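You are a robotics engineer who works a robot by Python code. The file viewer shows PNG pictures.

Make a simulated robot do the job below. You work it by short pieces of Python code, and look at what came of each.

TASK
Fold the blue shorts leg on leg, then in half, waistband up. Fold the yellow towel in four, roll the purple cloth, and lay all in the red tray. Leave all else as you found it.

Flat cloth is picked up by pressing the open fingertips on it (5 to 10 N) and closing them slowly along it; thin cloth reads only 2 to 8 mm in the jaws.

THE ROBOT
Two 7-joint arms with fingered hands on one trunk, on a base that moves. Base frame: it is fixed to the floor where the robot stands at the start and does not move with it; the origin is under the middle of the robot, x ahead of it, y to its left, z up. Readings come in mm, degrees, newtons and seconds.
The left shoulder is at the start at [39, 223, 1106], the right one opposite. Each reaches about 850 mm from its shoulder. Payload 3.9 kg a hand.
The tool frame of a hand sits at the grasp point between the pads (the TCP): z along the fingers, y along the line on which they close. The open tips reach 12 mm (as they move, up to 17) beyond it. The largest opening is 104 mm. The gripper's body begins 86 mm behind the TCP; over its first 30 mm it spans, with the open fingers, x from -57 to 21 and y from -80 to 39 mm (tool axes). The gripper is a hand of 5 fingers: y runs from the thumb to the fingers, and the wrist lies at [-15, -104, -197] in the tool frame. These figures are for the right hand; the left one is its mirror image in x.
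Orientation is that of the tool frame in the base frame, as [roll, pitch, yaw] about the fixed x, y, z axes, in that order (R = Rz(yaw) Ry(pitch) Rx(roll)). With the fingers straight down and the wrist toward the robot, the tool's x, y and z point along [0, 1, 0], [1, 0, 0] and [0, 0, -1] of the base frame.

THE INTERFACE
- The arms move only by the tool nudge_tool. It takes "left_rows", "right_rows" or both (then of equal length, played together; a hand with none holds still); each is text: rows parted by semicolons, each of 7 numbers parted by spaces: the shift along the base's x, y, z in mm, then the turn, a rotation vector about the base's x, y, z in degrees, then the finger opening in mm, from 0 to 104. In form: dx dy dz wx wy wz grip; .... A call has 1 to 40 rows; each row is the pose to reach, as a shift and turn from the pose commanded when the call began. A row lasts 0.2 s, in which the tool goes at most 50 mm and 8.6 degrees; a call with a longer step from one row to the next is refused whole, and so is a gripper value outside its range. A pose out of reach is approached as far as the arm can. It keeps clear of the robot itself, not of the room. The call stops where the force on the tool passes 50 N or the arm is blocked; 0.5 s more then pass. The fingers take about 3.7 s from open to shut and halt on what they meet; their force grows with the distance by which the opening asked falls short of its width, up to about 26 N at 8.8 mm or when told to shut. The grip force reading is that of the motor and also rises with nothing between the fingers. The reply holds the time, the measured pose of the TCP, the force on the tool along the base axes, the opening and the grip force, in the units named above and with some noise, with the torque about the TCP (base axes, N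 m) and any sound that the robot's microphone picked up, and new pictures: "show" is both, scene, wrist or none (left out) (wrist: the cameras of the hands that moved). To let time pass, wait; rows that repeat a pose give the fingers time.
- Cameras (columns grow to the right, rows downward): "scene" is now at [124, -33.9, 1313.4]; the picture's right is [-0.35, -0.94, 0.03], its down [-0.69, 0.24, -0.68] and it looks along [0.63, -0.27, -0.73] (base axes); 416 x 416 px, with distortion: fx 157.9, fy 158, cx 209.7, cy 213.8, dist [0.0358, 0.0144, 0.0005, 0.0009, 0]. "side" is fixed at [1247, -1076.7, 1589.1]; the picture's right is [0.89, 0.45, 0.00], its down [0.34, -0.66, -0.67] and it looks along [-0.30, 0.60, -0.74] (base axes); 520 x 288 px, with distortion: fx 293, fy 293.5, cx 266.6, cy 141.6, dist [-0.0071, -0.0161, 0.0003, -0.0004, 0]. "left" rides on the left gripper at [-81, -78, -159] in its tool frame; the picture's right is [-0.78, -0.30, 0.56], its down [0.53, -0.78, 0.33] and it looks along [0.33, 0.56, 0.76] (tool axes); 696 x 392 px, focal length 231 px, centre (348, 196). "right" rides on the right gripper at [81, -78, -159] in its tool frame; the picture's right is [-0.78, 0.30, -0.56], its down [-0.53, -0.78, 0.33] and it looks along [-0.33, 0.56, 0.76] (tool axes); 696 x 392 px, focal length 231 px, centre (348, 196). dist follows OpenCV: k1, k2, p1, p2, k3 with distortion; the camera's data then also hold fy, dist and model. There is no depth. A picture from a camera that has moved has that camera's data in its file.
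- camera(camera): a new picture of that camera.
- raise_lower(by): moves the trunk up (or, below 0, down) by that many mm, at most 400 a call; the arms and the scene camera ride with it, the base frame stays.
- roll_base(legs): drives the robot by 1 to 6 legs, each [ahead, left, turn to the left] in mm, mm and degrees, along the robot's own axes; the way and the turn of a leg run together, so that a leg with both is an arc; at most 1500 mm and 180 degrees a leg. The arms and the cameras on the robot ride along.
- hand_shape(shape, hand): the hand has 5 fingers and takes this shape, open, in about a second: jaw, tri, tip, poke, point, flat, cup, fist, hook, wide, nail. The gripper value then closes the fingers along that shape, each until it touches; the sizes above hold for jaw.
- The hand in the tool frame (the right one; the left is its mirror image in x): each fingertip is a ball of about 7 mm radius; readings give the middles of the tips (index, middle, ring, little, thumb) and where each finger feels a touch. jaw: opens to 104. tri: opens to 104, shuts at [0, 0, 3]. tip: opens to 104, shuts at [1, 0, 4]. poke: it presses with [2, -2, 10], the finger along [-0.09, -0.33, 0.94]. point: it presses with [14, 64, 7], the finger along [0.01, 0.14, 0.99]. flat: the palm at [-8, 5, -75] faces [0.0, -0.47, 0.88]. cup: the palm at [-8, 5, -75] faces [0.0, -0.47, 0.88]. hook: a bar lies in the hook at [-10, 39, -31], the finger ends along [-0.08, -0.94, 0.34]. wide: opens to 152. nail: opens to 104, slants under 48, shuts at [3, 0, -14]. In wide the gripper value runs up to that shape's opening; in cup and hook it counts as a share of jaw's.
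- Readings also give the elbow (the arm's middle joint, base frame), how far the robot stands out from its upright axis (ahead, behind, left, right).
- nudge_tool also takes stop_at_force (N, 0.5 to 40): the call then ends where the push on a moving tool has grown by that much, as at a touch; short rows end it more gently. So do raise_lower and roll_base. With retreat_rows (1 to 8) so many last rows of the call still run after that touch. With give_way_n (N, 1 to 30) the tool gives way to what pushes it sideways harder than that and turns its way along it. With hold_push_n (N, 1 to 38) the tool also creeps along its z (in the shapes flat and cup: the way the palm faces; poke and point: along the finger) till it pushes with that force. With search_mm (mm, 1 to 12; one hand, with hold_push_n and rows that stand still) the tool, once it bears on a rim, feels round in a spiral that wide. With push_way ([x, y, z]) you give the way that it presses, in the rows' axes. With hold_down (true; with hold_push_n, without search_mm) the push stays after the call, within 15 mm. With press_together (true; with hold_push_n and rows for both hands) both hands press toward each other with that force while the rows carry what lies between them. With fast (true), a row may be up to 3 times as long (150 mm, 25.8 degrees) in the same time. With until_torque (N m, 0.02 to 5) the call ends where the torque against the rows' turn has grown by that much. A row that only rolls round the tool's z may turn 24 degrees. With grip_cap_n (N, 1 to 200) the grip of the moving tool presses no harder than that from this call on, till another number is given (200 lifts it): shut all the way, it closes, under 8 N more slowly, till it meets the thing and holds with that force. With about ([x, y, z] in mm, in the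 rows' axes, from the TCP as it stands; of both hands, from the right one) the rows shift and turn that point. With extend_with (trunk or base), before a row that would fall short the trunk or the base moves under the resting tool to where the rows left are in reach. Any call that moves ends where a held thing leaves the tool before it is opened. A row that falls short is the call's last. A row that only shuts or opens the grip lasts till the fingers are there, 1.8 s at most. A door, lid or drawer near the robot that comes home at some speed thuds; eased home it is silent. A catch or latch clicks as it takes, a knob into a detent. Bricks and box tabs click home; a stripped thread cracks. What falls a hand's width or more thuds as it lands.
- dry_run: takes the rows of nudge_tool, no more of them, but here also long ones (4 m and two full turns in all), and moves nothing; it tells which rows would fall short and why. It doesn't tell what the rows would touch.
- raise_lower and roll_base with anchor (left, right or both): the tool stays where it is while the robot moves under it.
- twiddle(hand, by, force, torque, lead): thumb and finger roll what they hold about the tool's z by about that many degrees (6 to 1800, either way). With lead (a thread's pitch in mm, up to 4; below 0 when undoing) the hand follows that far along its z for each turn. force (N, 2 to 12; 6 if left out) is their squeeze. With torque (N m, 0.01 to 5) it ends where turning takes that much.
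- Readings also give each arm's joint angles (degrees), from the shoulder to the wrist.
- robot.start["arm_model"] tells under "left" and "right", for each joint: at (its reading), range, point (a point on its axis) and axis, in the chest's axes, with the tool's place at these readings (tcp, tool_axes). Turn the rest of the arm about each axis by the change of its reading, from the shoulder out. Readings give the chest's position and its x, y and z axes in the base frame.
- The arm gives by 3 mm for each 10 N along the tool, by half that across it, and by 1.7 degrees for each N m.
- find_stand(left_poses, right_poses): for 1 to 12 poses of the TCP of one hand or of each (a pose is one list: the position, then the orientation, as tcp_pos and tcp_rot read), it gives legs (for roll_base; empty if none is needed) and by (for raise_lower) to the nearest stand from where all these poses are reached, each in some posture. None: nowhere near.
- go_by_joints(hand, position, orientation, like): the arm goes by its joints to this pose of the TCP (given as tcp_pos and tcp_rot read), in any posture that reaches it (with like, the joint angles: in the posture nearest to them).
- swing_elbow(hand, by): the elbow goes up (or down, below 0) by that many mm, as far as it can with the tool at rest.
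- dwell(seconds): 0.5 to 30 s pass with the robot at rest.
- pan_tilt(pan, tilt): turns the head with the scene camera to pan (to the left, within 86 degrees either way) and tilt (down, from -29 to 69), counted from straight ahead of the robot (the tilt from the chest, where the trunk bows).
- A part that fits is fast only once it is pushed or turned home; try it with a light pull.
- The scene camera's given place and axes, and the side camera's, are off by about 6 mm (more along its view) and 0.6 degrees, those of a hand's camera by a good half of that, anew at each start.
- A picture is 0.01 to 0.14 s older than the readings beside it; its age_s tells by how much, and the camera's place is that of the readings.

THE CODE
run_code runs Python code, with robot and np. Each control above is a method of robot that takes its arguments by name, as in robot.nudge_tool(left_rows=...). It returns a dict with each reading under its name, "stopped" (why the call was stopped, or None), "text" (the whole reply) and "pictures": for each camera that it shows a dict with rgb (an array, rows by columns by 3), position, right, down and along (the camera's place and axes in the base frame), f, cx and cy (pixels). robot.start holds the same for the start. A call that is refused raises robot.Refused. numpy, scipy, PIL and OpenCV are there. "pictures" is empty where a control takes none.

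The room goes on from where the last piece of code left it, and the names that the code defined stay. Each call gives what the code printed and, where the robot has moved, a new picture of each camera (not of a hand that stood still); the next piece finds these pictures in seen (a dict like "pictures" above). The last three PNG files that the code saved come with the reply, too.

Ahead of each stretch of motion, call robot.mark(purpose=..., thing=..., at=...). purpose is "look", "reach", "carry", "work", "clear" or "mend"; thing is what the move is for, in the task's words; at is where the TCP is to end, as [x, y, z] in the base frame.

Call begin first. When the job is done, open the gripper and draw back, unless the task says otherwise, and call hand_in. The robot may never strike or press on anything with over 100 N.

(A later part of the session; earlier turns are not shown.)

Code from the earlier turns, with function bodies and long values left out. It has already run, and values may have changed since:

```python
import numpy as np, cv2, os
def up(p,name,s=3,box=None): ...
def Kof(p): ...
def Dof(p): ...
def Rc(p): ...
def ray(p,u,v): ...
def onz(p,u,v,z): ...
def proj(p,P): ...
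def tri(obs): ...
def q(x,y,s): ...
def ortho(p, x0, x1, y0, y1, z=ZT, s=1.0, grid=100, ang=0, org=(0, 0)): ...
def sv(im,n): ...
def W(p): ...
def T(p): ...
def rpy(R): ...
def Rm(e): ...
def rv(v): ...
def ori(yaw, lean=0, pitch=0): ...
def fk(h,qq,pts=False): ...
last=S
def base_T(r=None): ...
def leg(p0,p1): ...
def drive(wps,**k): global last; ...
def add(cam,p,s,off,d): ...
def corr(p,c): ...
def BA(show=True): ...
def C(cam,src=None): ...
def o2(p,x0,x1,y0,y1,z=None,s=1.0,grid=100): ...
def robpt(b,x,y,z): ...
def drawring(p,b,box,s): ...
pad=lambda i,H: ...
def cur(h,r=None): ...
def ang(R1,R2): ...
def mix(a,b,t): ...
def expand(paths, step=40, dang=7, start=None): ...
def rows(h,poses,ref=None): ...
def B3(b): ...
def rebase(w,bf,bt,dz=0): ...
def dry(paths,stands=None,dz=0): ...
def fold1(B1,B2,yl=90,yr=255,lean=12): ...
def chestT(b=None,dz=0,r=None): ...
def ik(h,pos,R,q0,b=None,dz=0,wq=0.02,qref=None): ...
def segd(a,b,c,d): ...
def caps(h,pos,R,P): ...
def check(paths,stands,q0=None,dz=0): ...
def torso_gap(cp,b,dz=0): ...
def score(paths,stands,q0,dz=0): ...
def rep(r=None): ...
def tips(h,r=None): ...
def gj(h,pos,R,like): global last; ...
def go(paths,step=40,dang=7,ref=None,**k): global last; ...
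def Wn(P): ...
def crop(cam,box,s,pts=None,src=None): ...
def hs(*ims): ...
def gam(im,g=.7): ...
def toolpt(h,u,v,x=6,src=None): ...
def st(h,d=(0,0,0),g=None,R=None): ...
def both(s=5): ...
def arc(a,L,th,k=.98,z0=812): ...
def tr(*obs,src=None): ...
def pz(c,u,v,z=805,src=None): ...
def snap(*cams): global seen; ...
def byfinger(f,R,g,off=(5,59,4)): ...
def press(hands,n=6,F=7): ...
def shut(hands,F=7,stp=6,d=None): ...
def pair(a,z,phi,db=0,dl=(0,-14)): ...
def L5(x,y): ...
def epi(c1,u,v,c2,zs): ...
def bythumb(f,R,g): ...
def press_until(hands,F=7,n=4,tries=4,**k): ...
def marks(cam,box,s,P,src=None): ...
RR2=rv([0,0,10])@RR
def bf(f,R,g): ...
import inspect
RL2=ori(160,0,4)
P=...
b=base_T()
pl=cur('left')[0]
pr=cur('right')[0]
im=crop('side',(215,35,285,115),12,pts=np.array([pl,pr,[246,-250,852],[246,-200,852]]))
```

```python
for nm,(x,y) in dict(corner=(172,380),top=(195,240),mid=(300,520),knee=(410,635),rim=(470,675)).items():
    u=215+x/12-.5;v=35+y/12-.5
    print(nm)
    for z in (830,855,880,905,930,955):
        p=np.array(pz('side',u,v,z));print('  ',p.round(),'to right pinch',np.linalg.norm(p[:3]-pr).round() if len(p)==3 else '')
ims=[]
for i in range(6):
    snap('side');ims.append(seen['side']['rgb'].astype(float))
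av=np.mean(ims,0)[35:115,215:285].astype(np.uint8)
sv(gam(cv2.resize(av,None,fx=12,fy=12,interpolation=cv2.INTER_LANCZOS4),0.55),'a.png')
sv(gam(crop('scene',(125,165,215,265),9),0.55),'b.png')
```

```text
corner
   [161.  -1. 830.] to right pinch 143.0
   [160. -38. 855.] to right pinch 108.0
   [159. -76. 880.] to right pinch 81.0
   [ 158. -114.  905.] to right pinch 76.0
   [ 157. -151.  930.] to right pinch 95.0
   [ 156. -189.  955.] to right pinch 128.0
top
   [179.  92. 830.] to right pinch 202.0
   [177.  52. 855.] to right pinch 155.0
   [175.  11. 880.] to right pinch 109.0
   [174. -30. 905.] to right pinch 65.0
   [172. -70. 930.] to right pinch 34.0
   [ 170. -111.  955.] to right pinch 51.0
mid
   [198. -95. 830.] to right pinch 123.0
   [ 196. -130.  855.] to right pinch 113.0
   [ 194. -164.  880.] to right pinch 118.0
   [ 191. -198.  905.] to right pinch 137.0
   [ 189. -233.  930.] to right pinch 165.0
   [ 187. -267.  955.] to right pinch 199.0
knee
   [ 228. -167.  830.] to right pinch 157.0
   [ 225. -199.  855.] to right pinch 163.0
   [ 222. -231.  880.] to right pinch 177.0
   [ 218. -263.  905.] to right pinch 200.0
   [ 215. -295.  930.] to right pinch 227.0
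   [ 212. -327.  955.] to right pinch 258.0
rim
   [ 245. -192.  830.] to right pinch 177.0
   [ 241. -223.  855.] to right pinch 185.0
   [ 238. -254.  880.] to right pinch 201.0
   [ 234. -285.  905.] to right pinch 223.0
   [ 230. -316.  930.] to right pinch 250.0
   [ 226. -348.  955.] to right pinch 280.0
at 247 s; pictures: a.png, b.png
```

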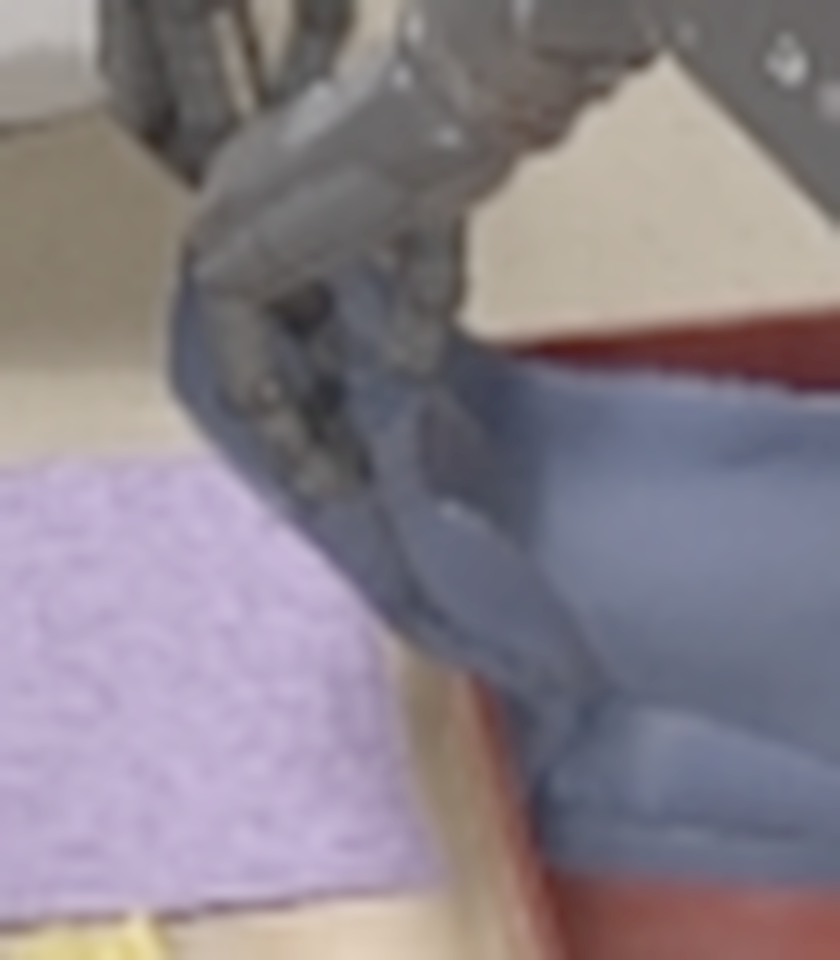

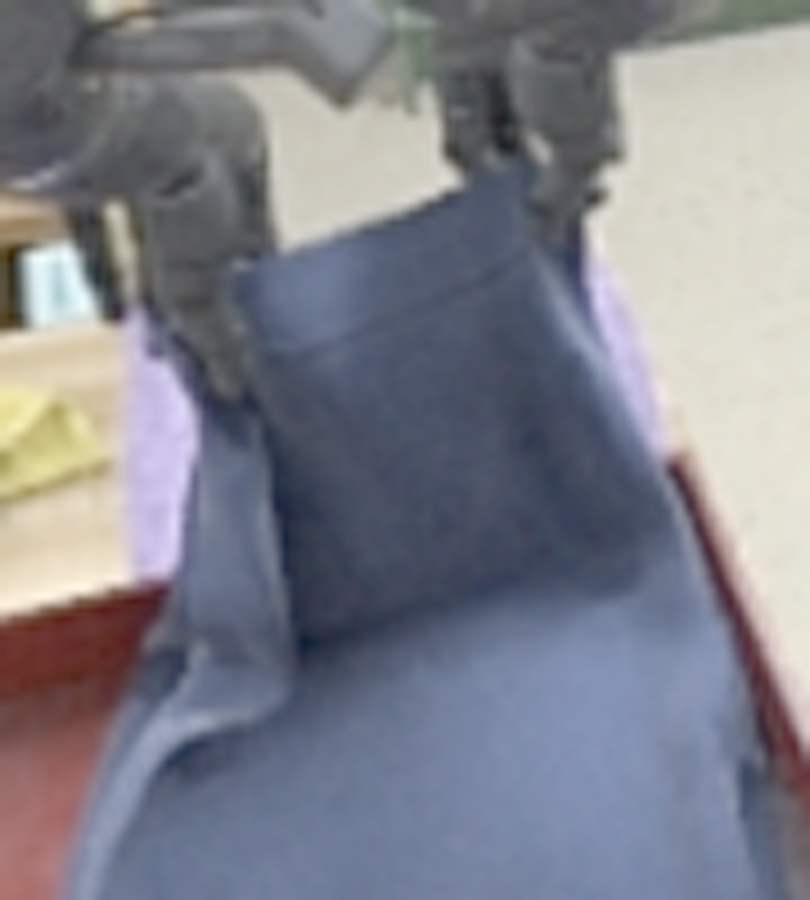

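```python
q0={h:last[h+'_joint angles'] for h in('left','right')}
b0=base_T()
for ride in (150,180):
  b1=b0+[ride,0,0]
  A0=250
  P={'left':[((A0+8,-203,965),ori(158,0,-2),0),((A0+8+ride,-203,965),ori(158,0,-2),0),((462,-207,920),ori(160,0,-18),0),((490,-208,868),ori(162,0,-35),0)],
   'right':[((A0,-78,980),ori(206,0,-2),0),((A0+ride,-78,980),ori(206,0,-2),0),((472,-82,932),ori(203,0,-18),0),((508,-83,868),ori(200,0,-35),0)]}
  for extra in (0,60,120):
    b2=b1+[extra,0,0]
    print(ride,extra,score(P,[b0,b1,b2,b2],q0)); 
    o=check(P,[b0,b1,b2,b2],q0)
```

```text
150 0 {'err': 0, 'gap': 4, 'torso': 97, 'marg': 3}
0  l e0 q[93, 27, -77, 103, 59, -78, 53] elb[451, -540, 1098] r e0 q[88, 41, -68, 107, 65, -77, 39] elb[480, 239, 1081] gap 4
1  l e0 q[93, 27, -77, 103, 59, -78, 53] elb[601, -540, 1098] r e0 q[88, 41, -68, 107, 65, -77, 39] elb[630, 239, 1081] gap 4
2  l e0 q[80, 34, -81, 127, 28, -78, 71] elb[630, -576, 1037] r e0 q[71, 51, -68, 134, 35, -72, 60] elb[684, 283, 1025] gap 23
3  l e0 q[65, 37, -91, 133, -13, -78, 83] elb[667, -587, 967] r e0 q[47, 54, -74, 141, -15, -65, 76] elb[748, 296, 958] gap 31
150 60 {'err': 0, 'gap': 4, 'torso': 154, 'marg': 13}
0  l e0 q[93, 27, -77, 103, 59, -78, 53] elb[451, -540, 1098] r e0 q[88, 41, -68, 107, 65, -77, 39] elb[480, 239, 1081] gap 4
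1  l e0 q[93, 27, -77, 103, 59, -78, 53] elb[601, -540, 1098] r e0 q[88, 41, -68, 107, 65, -77, 39] elb[630, 239, 1081] gap 4
2  l e0 q[81, 33, -80, 114, 31, -70, 65] elb[683, -567, 1042] r e0 q[73, 47, -68, 122, 38, -66, 53] elb[728, 269, 1027] gap 23
3  l e0 q[65, 36, -85, 123, -8, -68, 80] elb[724, -583, 968] r e0 q[48, 51, -68, 131, -7, -57, 71] elb[793, 284, 953] gap 31
150 120 {'err': 0, 'gap': 4, 'torso': 200, 'marg': 25}
0  l e0 q[93, 27, -77, 103, 59, -78, 53] elb[451, -540, 1098] r e0 q[88, 41, -68, 107, 65, -77, 39] elb[480, 239, 1081] gap 4
1  l e0 q[93, 27, -77, 103, 59, -78, 53] elb[601, -540, 1098] r e0 q[88, 41, -68, 107, 65, -77, 39] elb[630, 239, 1081] gap 4
2  l e0 q[83, 29, -80, 101, 35, -62, 59] elb[733, -551, 1047] r e0 q[75, 43, -68, 108, 41, -60, 46] elb[768, 249, 1030] gap 23
3  l e0 q[65, 33, -80, 111, -4, -59, 76] elb[775, -569, 966] r e0 q[50, 46, -63, 119, 0, -51, 65] elb[834, 264, 944] gap 31
180 0 {'err': 0, 'gap': 4, 'torso': 126, 'marg': 8}
0  l e0 q[93, 27, -77, 103, 59, -78, 53] elb[451, -540, 1098] r e0 q[88, 41, -68, 107, 65, -77, 39] elb[480, 239, 1081] gap 4
1  l e0 q[93, 27, -77, 103, 59, -78, 53] elb[631, -540, 1098] r e0 q[88, 41, -68, 107, 65, -77, 39] elb[660, 239, 1081] gap 4
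2  l e0 q[81, 34, -80, 121, 30, -74, 68] elb[657, -573, 1040] r e0 q[72, 49, -67, 128, 36, -69, 56] elb[706, 276, 1026] gap 23
3  l e0 q[65, 37, -88, 128, -10, -73, 82] elb[696, -586, 968] r e0 q[48, 53, -71, 136, -11, -61, 74] elb[771, 291, 956] gap 31
180 60 {'err': 0, 'gap': 4, 'torso': 178, 'marg': 19}
0  l e0 q[93, 27, -77, 103, 59, -78, 53] elb[451, -540, 1098] r e0 q[88, 41, -68, 107, 65, -77, 39] elb[480, 239, 1081] gap 4
1  l e0 q[93, 27, -77, 103, 59, -78, 53] elb[631, -540, 1098] r e0 q[88, 41, -68, 107, 65, -77, 39] elb[660, 239, 1081] gap 4
2  l e0 q[82, 31, -80, 108, 33, -66, 62] elb[708, -560, 1045] r e0 q[74, 45, -68, 115, 39, -63, 50] elb[749, 259, 1028] gap 23
3  l e0 q[65, 35, -82, 117, -6, -63, 78] elb[750, -577, 967] r e0 q[49, 49, -65, 125, -4, -54, 68] elb[814, 275, 948] gap 31
180 120 {'err': 0, 'gap': 4, 'torso': 218, 'marg': 31}
0  l e0 q[93, 27, -77, 103, 59, -78, 53] elb[451, -540, 1098] r e0 q[88, 41, -68, 107, 65, -77, 39] elb[480, 239, 1081] gap 4
1  l e0 q[93, 27, -77, 103, 59, -78, 53] elb[631, -540, 1098] r e0 q[88, 41, -68, 107, 65, -77, 39] elb[660, 239, 1081] gap 4
2  l e0 q[84, 27, -80, 94, 37, -58, 55] elb[756, -539, 1051] r e0 q[77, 40, -69, 101, 43, -57, 42] elb[788, 236, 1032] gap 23
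3  l e0 q[65, 31, -77, 105, -2, -54, 73] elb[799, -560, 965] r e0 q[51, 43, -61, 113, 3, -47, 61] elb[854, 252, 940] gap 31
at 247 s; pictures: none, as the robot has not moved
```

```python
robot.mark(purpose='work',thing='blue shorts',at=W([490,-208,868]).tolist())
go({'left':[((236,-203,958),ori(158,0,-3),0)],'right':[((234,-78,976),ori(206,0,-3),0)]},step=20)
b=base_T()
drive([[b[0]+178,b[1],180]]);rep()
snap('scene','side','left','right')
sv(gam(crop('side',(220,10,380,140),6),0.7),'a.png')
sv(hs(gam(seen['left']['rgb'],0.7),gam(seen['right']['rgb'],0.7)),'b.png')
sv(gam(crop('scene',(60,120,300,350),4),0.7),'c.png')
```

```text
[[-178.0, 1.1, -0.7]] None [ 965.2 -178.2 -180.1]
t 250.4 stopped: None base [ 965.2 -178.2 -180.1] chest z 1112.4
left [ 413.5 -194.8  957.7] y [-0.92  0.39  0.06] z [-0.05  0.02 -1.  ] F [-0.  -0.4 -0.1] w 0.0 gf 26.1 q [93, 27, -79, 100, 58, -74, 51]
right [413.5 -70.  976.1] y [-0.9  -0.43  0.05] z [-0.05 -0.02 -1.  ] F [-0.3 -0.  -0.6] w 3.3 gf 26.2 q [88, 40, -69, 104, 64, -75, 38]
at 250 s; pictures: scene, right, left, side, a.png, b.png, c.png
```

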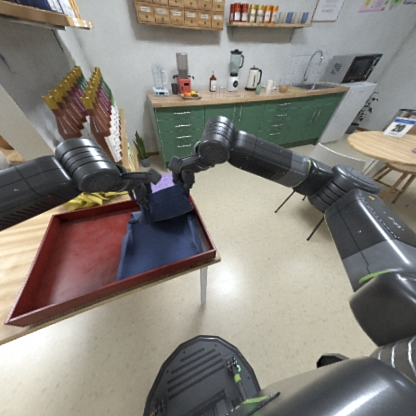

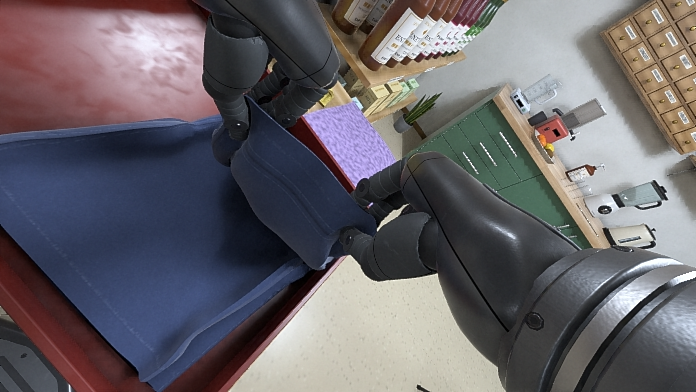

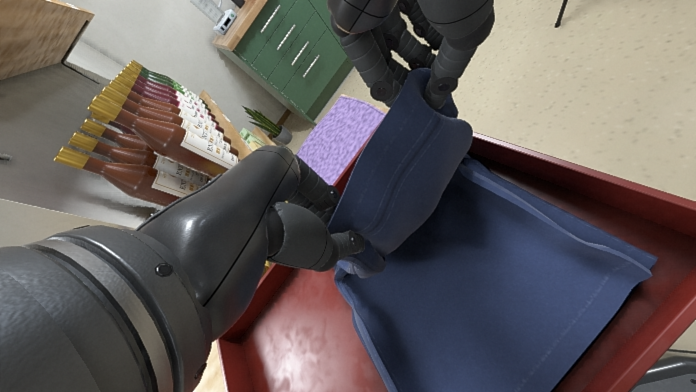

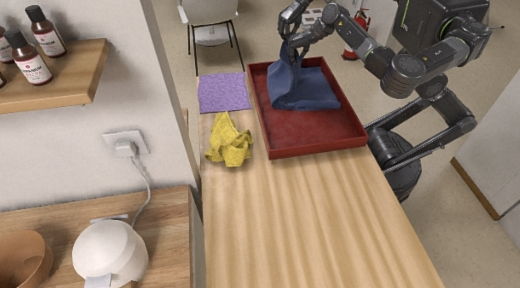

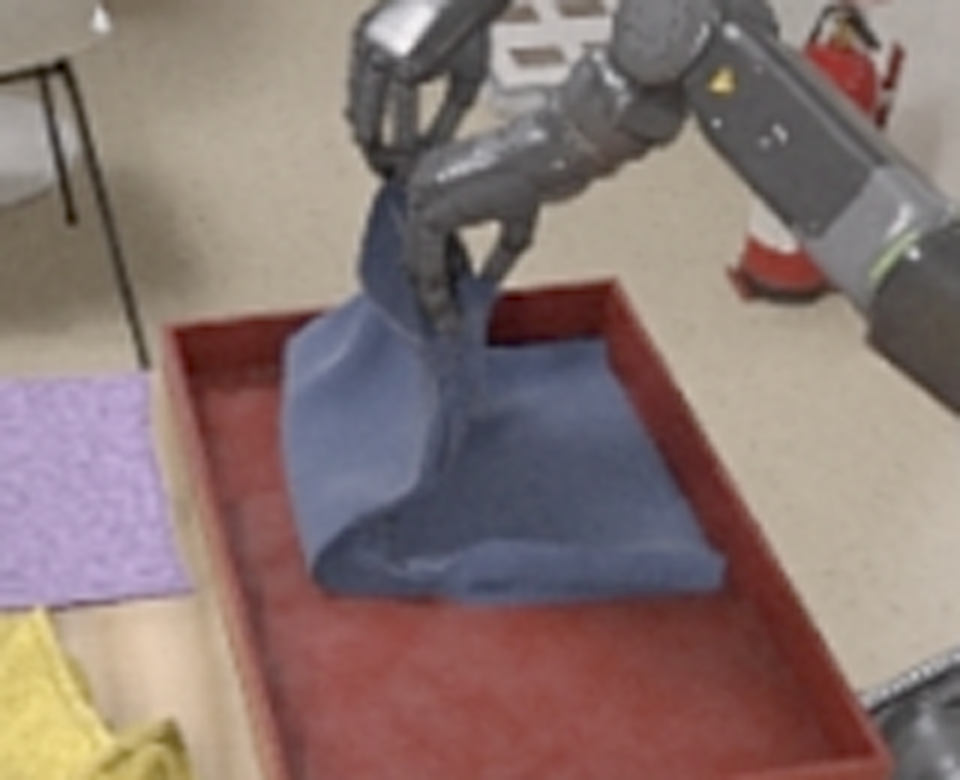

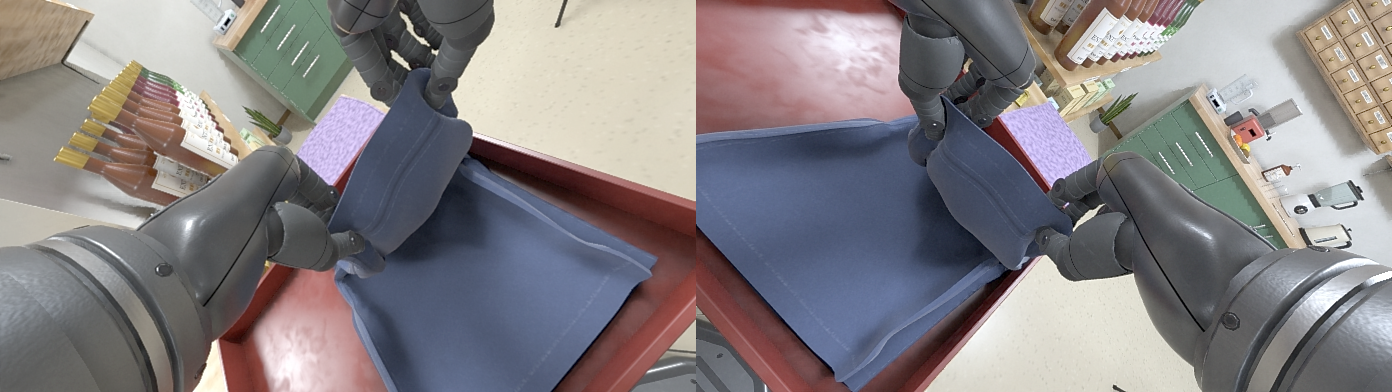

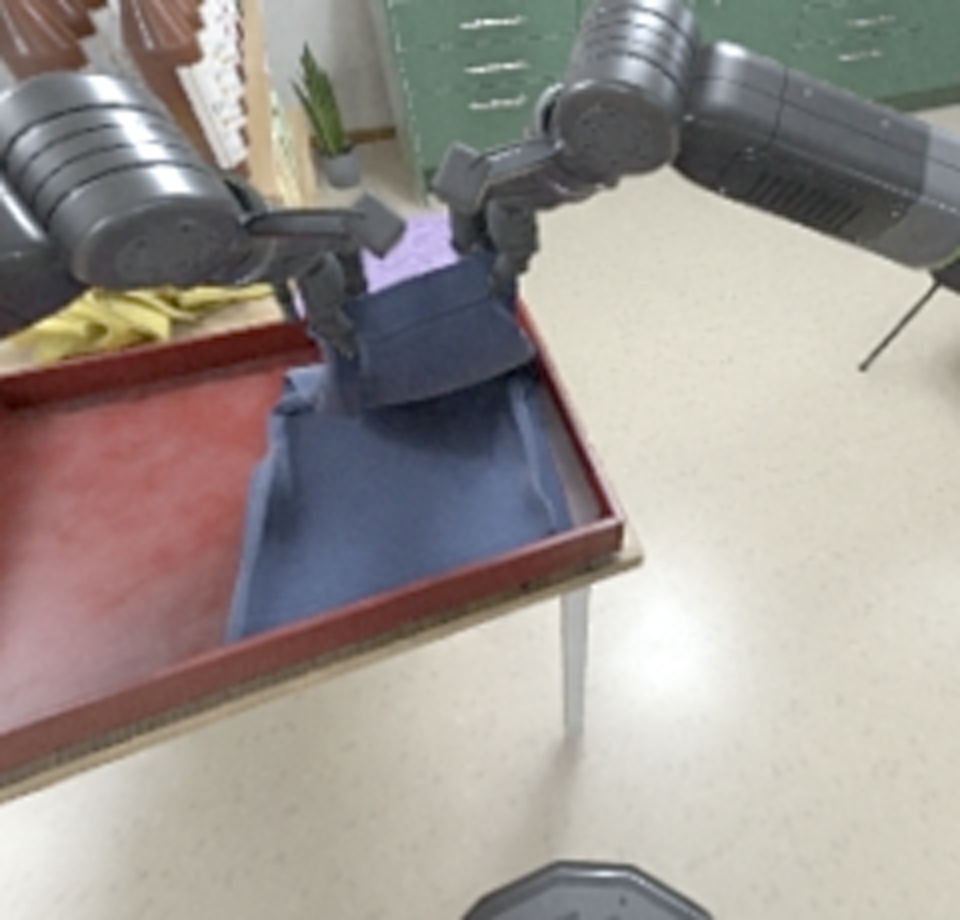

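```python
P={'left':[((452,-203,932),ori(160,0,-15),0),((482,-208,893),ori(161,0,-28),0),((492,-210,872),ori(162,0,-34),0)],
   'right':[((460,-77,946),ori(204,0,-15),0),((496,-82,900),ori(202,0,-28),0),((508,-84,873),ori(200,0,-34),0)]}
print(dry(P))
go(P,step=20,dang=5,stop_at_force=8);rep()
snap('scene','side','left','right')
sv(gam(crop('side',(240,30,380,130),7),0.7),'a.png')
sv(hs(gam(seen['left']['rgb'],0.7),gam(seen['right']['rgb'],0.7)),'b.png')
sv(gam(crop('scene',(80,170,260,320),5),0.7),'c.png')
```

```text
every row is in reach
t 256.7 stopped: None base [ 965.2 -178.1 -180.1] chest z 1112.1
left [ 492.5 -210.4  872. ] y [-0.79  0.26  0.56] z [-0.53  0.18 -0.83] F [-0.1 -0.6  0.2] w 0.0 gf 26.1 q [68, 38, -91, 130, -8, -74, 84]
right [508.1 -84.2 873.7] y [-0.78 -0.28  0.56] z [-0.53 -0.2  -0.83] F [0.4 0.4 0. ] w 2.2 gf 26.1 q [53, 52, -74, 136, -8, -63, 74]
  * left joints allow a turn about the tool's z of : [220.0, -80.0]
  * right joints allow a turn about the tool's z of : [90.0, -80.0]
at 257 s; pictures: scene, right, left, side, a.png, b.png, c.png
```

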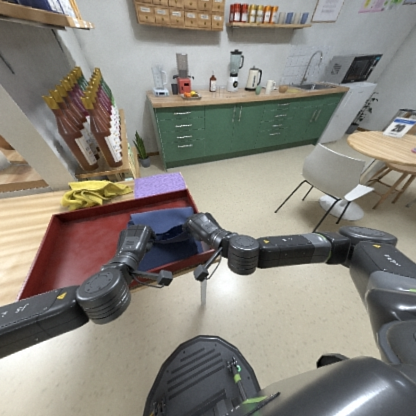

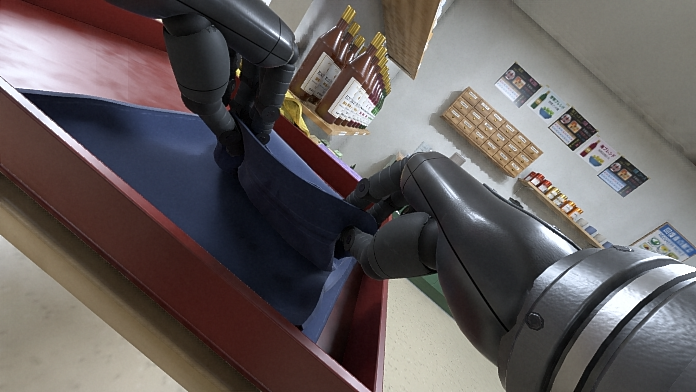

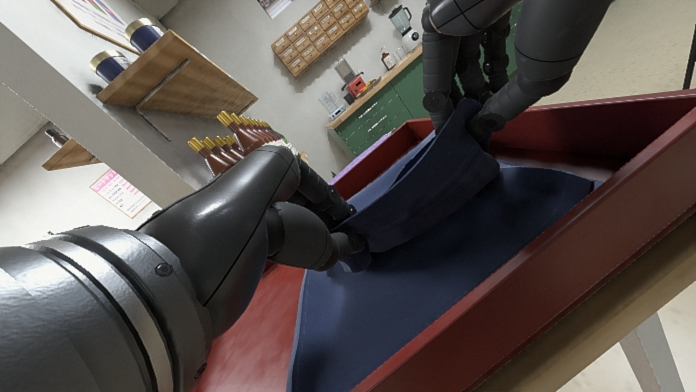

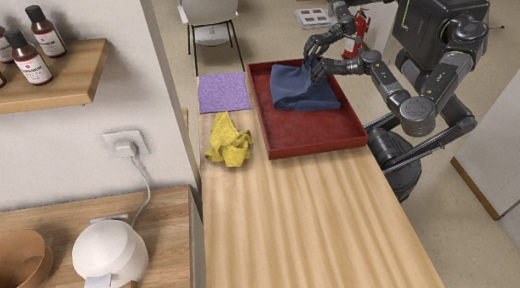

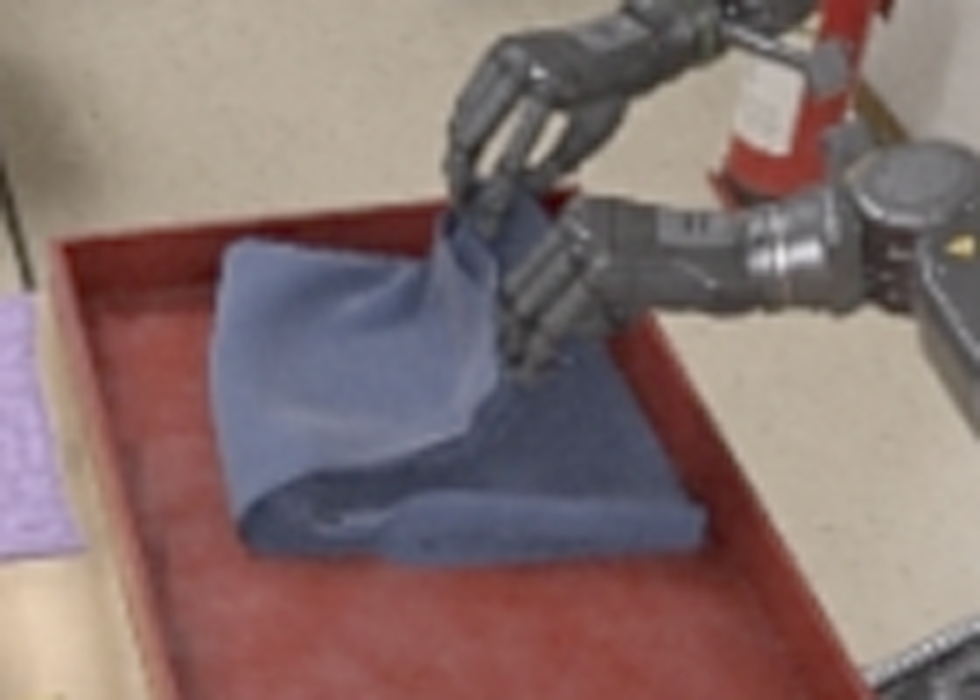

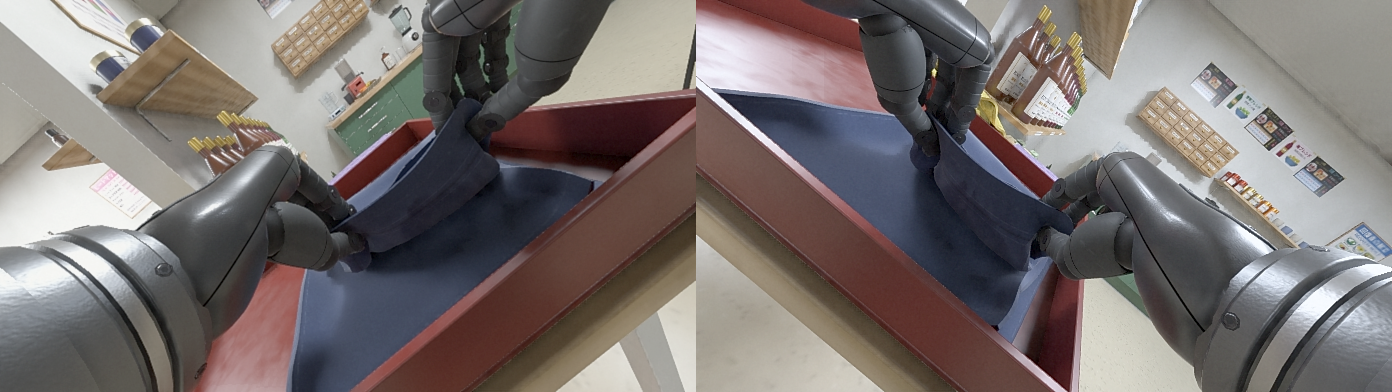

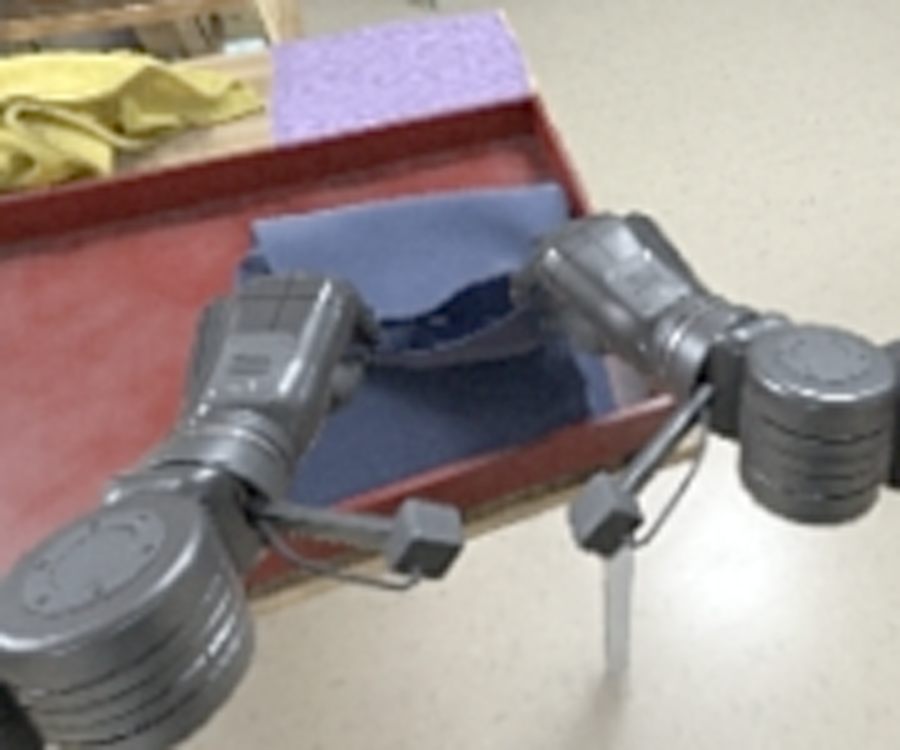

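```python
RLf=ori(162,0,-36);RRf=ori(200,0,-36)
go({'left':[((498,-212,866),RLf,0)],'right':[((512,-85,866),RRf,0)]},step=10)
robot.mark(purpose='clear',thing='blue shorts',at=W([590,-225,935]).tolist())
go({'left':[((498,-212,866),RLf,24)],'right':[((512,-85,866),RRf,26)]})
P={'left':[((525,-217,868),RLf,26),((555,-222,880),RLf,28),((580,-228,925),ori(160,0,-25),34)],
   'right':[((536,-82,868),RRf,28),((560,-78,880),RRf,30),((585,-68,925),ori(202,0,-25),34)]}
print(dry(P))
go(P,step=14,extend_with='base');rep()
snap('scene','side','left','right')
sv(gam(crop('side',(240,30,380,130),7),0.7),'a.png')
sv(hs(gam(seen['left']['rgb'],0.7),gam(seen['right']['rgb'],0.7)),'b.png')
sv(gam(crop('scene',(80,170,260,320),5),0.7),'c.png')
```

```text
left hand would fall short: row 3 (row 3: joint 4 at its end (1 is at the shoulder); short by 38.0 mm and 8.0 degrees; the last pose is in reach with the trunk moved by 50.0 mm; with extend_with the robot looks for a place from which the rows are in reach)
right hand would fall short: row 2, 3 (row 2: joint 4 at its end (1 is at the shoulder); short by 9.0 mm and 0.0 degrees; the last pose is in reach with the trunk moved by 100.0 mm; with extend_with the robot looks for a place from which the rows are in reach)
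t 265.1 stopped: None base [ 965.2 -178.1 -180.1] chest z 1214.0
left [ 580.  -226.8  925.2] y [-0.85  0.31  0.42] z [-0.4   0.14 -0.91] F [ 0.3 -0.5  0.1] w 34.8 gf 0.1 q [61, 42, -97, 136, -6, -77, 85]
right [584.4 -68.2 924.2] y [-0.84 -0.34  0.42] z [-0.39 -0.16 -0.91] F [ 0.4  0.2 -0.1] w 32.6 gf 0.1 q [45, 56, -80, 139, -6, -63, 74]
  * left joints allow a turn about the tool's z of : [90.0, -80.0]
  * right joints allow a turn about the tool's z of : [90.0, -70.0]
  * moved under the tool (ahead, left, up) : [0.0, 0.0, 100.0]
at 265 s; pictures: scene, right, left, side, a.png, b.png, c.png
```

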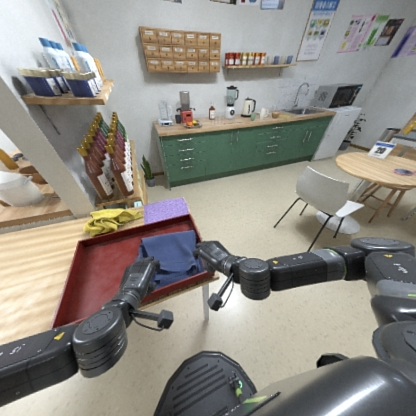

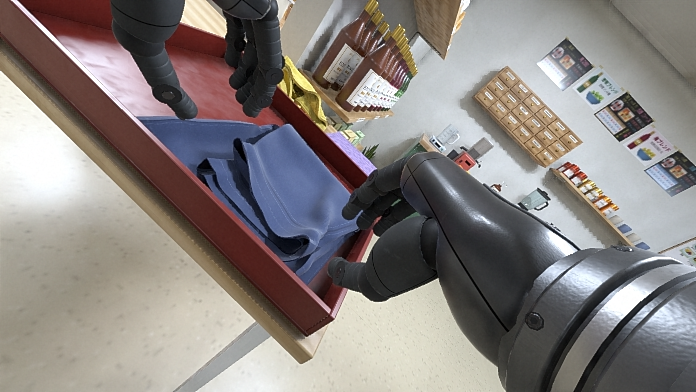

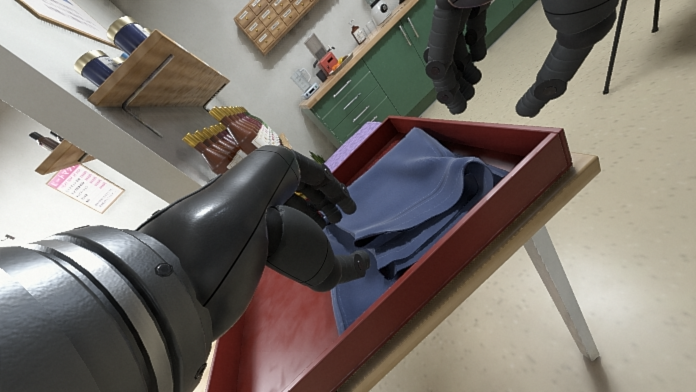

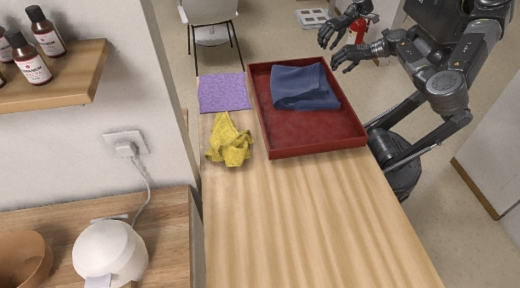

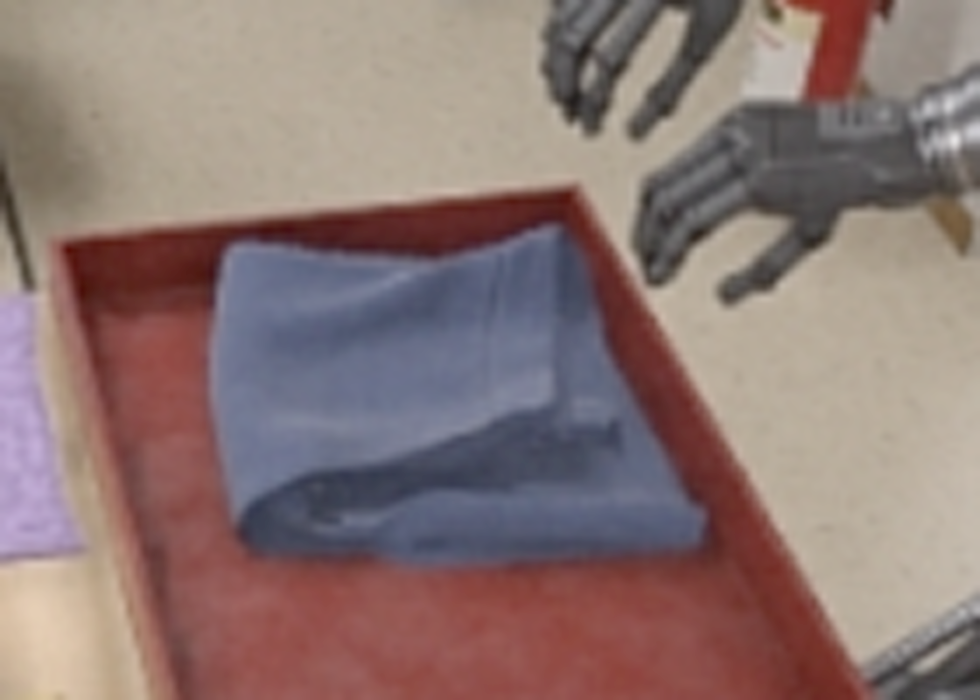

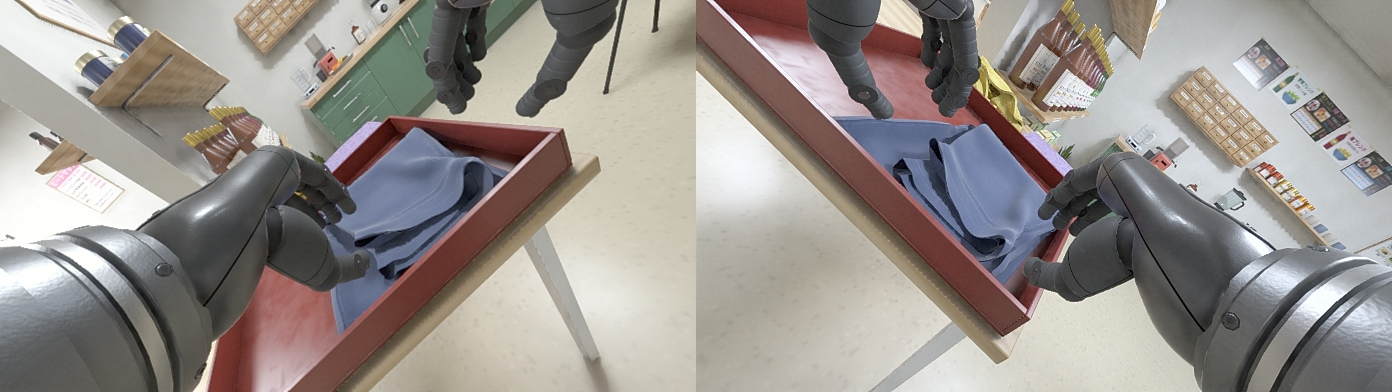

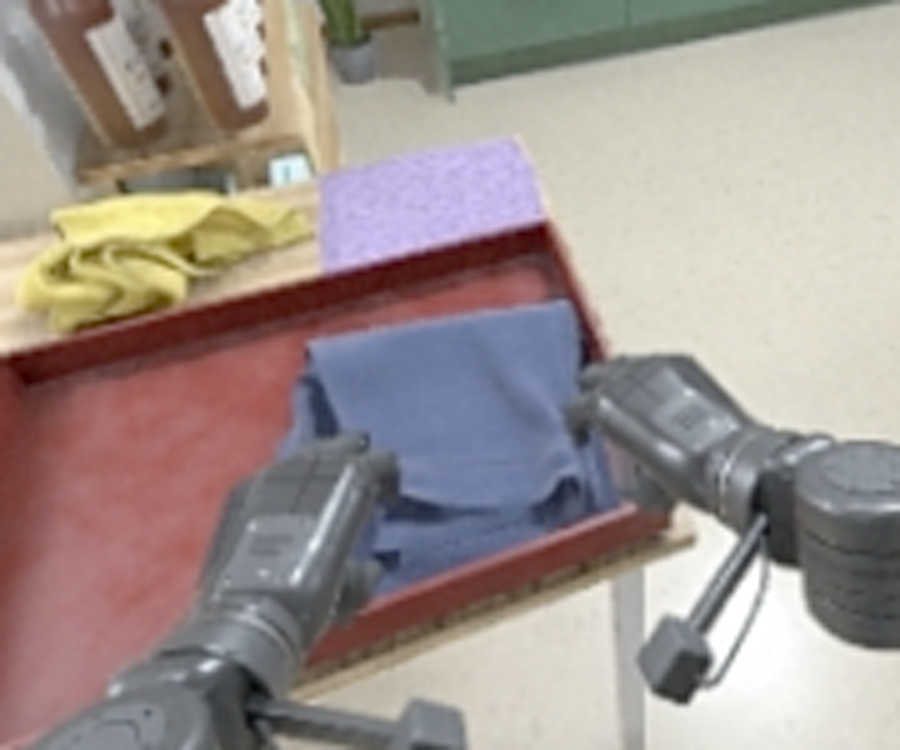

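```python
sv(gam(crop('left',(310,110,530,340),4),0.6),'a.png')
sv(gam(crop('right',(130,90,380,300),4),0.6),'b.png')
sv(hs(gam(o2(C('side'),230,620,-400,0,z=820,s=1.5),0.6),gam(o2(C('scene'),230,620,-400,0,z=825,s=1.5),0.6)),'c.png')
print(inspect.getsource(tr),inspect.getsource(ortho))
```

```text
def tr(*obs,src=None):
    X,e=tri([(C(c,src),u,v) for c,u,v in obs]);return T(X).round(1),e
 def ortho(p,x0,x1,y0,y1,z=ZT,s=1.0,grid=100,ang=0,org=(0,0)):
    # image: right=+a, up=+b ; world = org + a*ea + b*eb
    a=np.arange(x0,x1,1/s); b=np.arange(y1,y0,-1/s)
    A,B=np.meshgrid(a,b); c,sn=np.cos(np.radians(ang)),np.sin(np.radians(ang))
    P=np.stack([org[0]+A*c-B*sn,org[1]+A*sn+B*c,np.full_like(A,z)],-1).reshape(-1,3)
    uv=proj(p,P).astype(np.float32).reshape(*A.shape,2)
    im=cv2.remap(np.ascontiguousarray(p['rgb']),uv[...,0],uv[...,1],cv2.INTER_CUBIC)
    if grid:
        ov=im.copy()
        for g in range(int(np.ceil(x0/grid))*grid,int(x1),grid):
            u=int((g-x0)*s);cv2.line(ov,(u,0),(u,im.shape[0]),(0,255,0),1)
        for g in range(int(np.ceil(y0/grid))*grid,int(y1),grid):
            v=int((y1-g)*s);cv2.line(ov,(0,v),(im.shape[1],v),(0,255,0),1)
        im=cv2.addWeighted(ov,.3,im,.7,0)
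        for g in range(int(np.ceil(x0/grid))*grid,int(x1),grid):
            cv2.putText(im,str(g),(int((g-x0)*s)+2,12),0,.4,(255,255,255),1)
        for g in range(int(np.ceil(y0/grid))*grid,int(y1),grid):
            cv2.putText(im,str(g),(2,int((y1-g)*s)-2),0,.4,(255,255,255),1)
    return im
at 265 s; pictures: a.png, b.png, c.png
```

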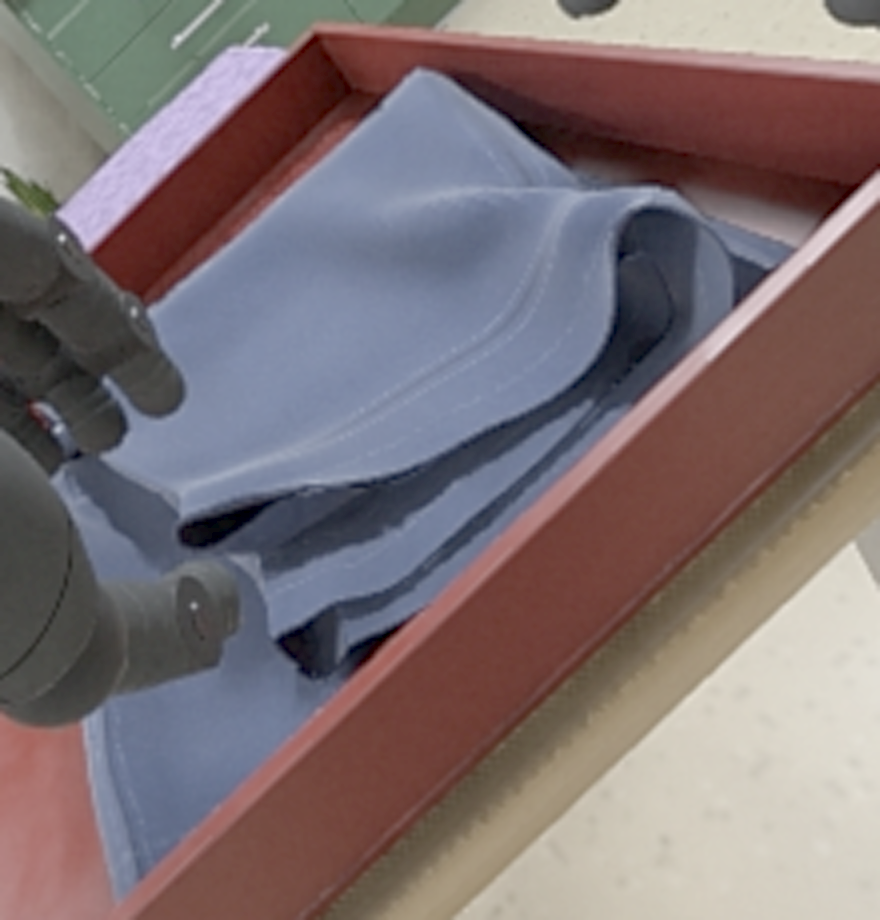

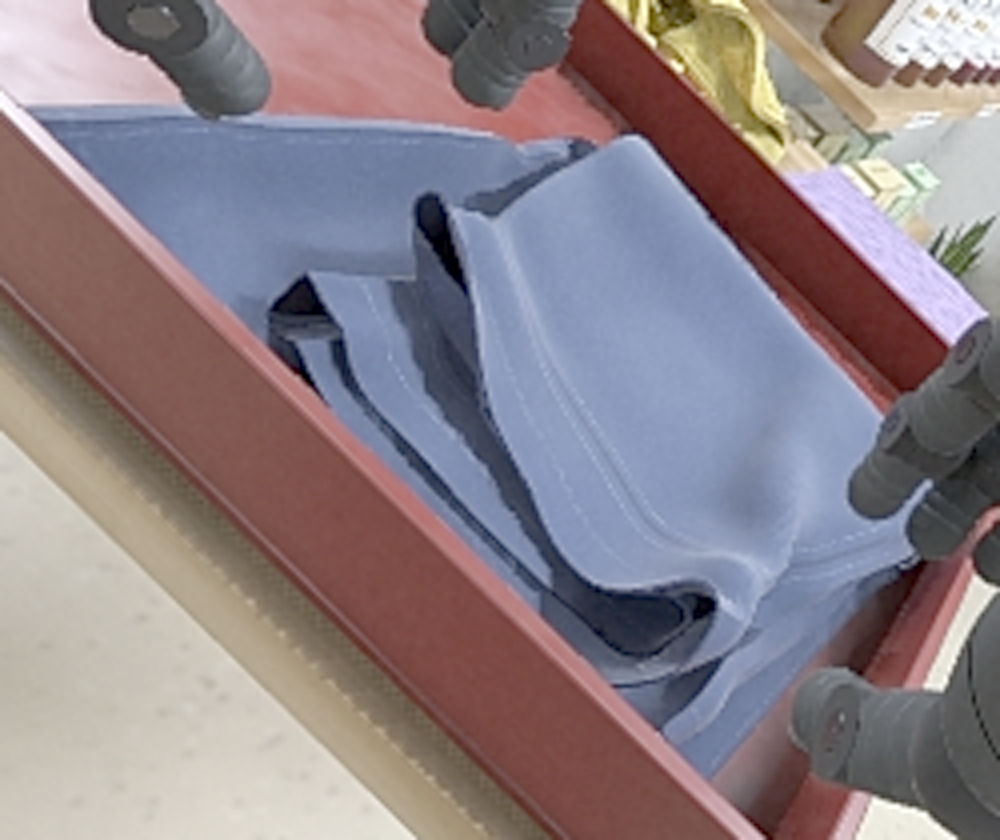

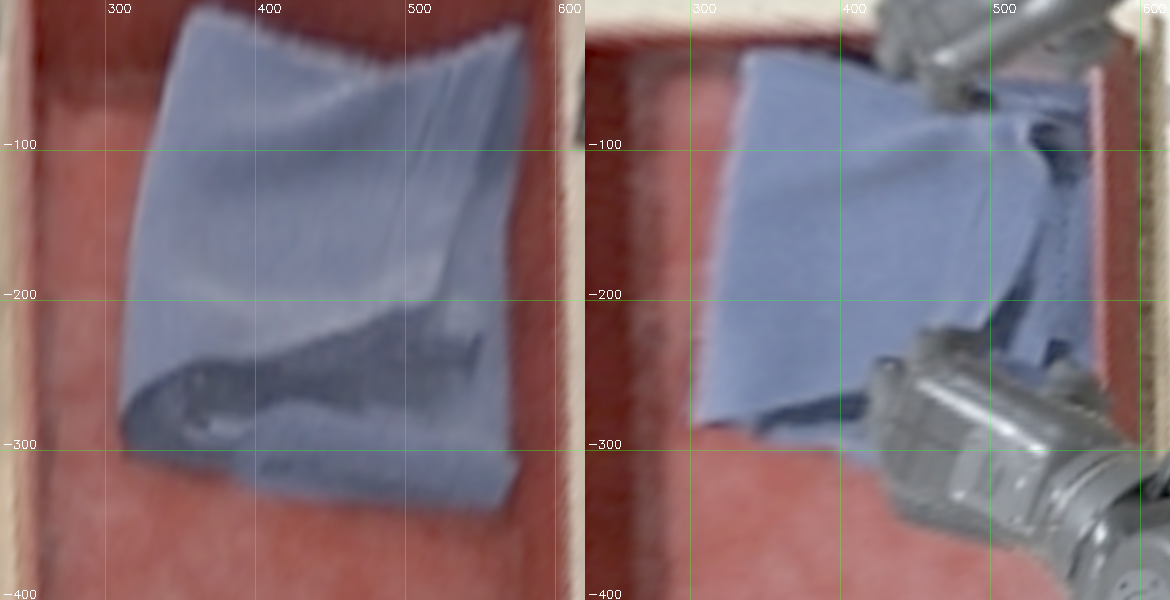

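```python
L=lambda x,y:('left',310+x/4-.5,110+y/4-.5);Rr=lambda x,y:('right',130+x/4-.5,90+y/4-.5)
Sd=lambda x,y:('side',240+x/7-.5,30+y/7-.5);Sc=lambda x,y:('scene',80+x/5-.5,170+y/5-.5)
print('outer corner',tr(L(180,535),Rr(420,200)),tr(L(180,495),Rr(452,210)),tr(Rr(452,210),Sd(555,402)))
print('inner corner',tr(L(275,638),Rr(308,273)),tr(Rr(308,273),Sd(620,425)))
print('loop top',tr(L(650,205),Rr(720,597)),tr(L(650,205),Sd(560,228)))
print('fold crease corner',tr(L(420,68),Sc(570,298)),tr(Sd(235,240),Sc(570,298)))
print('fold open corner',tr(Rr(635,136),Sc(308,342)),tr(Sd(255,500),Sc(308,342)))
print('hem outer',pz(*Sd(705,510),z=835),pz(*Sd(700,550),z=812))
```

```text
outer corner (array([ 504.8, -244.4,  856.5]), [2.1, 2.1]) (array([ 501.2, -235.4,  862.5]), [4.2, 4.2]) (array([ 500.6, -239.6,  854.5]), [2.5, 2.5])
inner corner (array([ 539. , -242.6,  832.4]), [0.6, 0.6]) (array([ 542.6, -242.1,  833.5]), [1.7, 1.7])
loop top (array([553. , -88. , 867.4]), [0.5, 0.5]) (array([550.7, -86.6, 864.1]), [0.5, 0.5])
fold crease corner (array([351. , -34.6, 841.8]), [0.4, 0.4]) (array([354.6, -36.2, 844.7]), [1.1, 1.1])
fold open corner (array([ 314.1, -281.3,  835.6]), [2.7, 2.7]) (array([ 318.6, -279. ,  840.5]), [1.7, 1.7])
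hem outer [ 566.  -325.5  835. ] [ 565.1 -332.8  812. ]
at 265 s; pictures: none, as the robot has not moved
```

```python
def curve3(A,B):
    # A: list of obs in one camera; B: polyline obs in the other
    Bp=[(B[0][0],B[i][1]+(B[i+1][1]-B[i][1])*t,B[i][2]+(B[i+1][2]-B[i][2])*t) for i in range(len(B)-1) for t in np.linspace(0,1,12)]
    for a in A:
        r=[tr(a,b) for b in Bp];k=int(np.argmin([sum(x[1]) for x in r]));print(r[k])
print('outer top')
curve3([L(*p) for p in [(180,495),(240,492),(300,487),(360,482),(420,462),(480,432),(540,402),(585,370),(610,320),(615,230)]],[Rr(*p) for p in [(445,200),(452,210),(462,270),(475,330),(482,390),(510,450),(535,520),(560,565),(600,590),(650,592),(700,585),(720,597)]])
print('inner top')
curve3([L(*p) for p in [(278,638),(335,603),(400,580),(450,535),(520,470),(590,405)]],[Rr(*p) for p in [(308,273),(338,325),(350,380),(420,455),(490,535),(545,590),(620,680)]])
sv(gam(crop('left',(340,200,440,290),9),0.5),'a.png')
sv(gam(crop('right',(185,125,285,215),9),0.5),'b.png')
sv(gam(crop('side',(265,70,345,115),12),0.55),'c.png')
```

```text
outer top
(array([ 509.2, -234.2,  868.7]), [3.8, 3.8])
(array([ 522.3, -219.4,  868.3]), [0.1, 0.1])
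(array([ 522.2, -205.9,  854. ]), [0.0, 0.0])
(array([ 522.6, -191.8,  839.4]), [0.1, 0.1])
(array([ 533.7, -175.1,  839.2]), [0.1, 0.1])
(array([ 542.7, -157.5,  840. ]), [0.0, 0.0])
(array([ 555.5, -142.2,  845.2]), [0.1, 0.1])
(array([ 574.2, -134.3,  861.9]), [0.0, 0.0])
(array([ 602.5, -135.1,  896.6]), [0.0, 0.0])
(array([ 635.5, -142. ,  942. ]), [0.1, 0.1])
inner top
(array([ 540.5, -241.7,  833.5]), [0.3, 0.3])
(array([ 554.4, -220.8,  842.7]), [0.0, 0.0])
(array([ 563.6, -203.2,  842.2]), [0.2, 0.2])
(array([ 588.1, -186.9,  867.9]), [0.1, 0.1])
(array([ 615.3, -170.7,  897.7]), [0.1, 0.1])
(array([ 633.6, -159.2,  917.4]), [0.1, 0.1])
at 265 s; pictures: a.png, b.png, c.png
```

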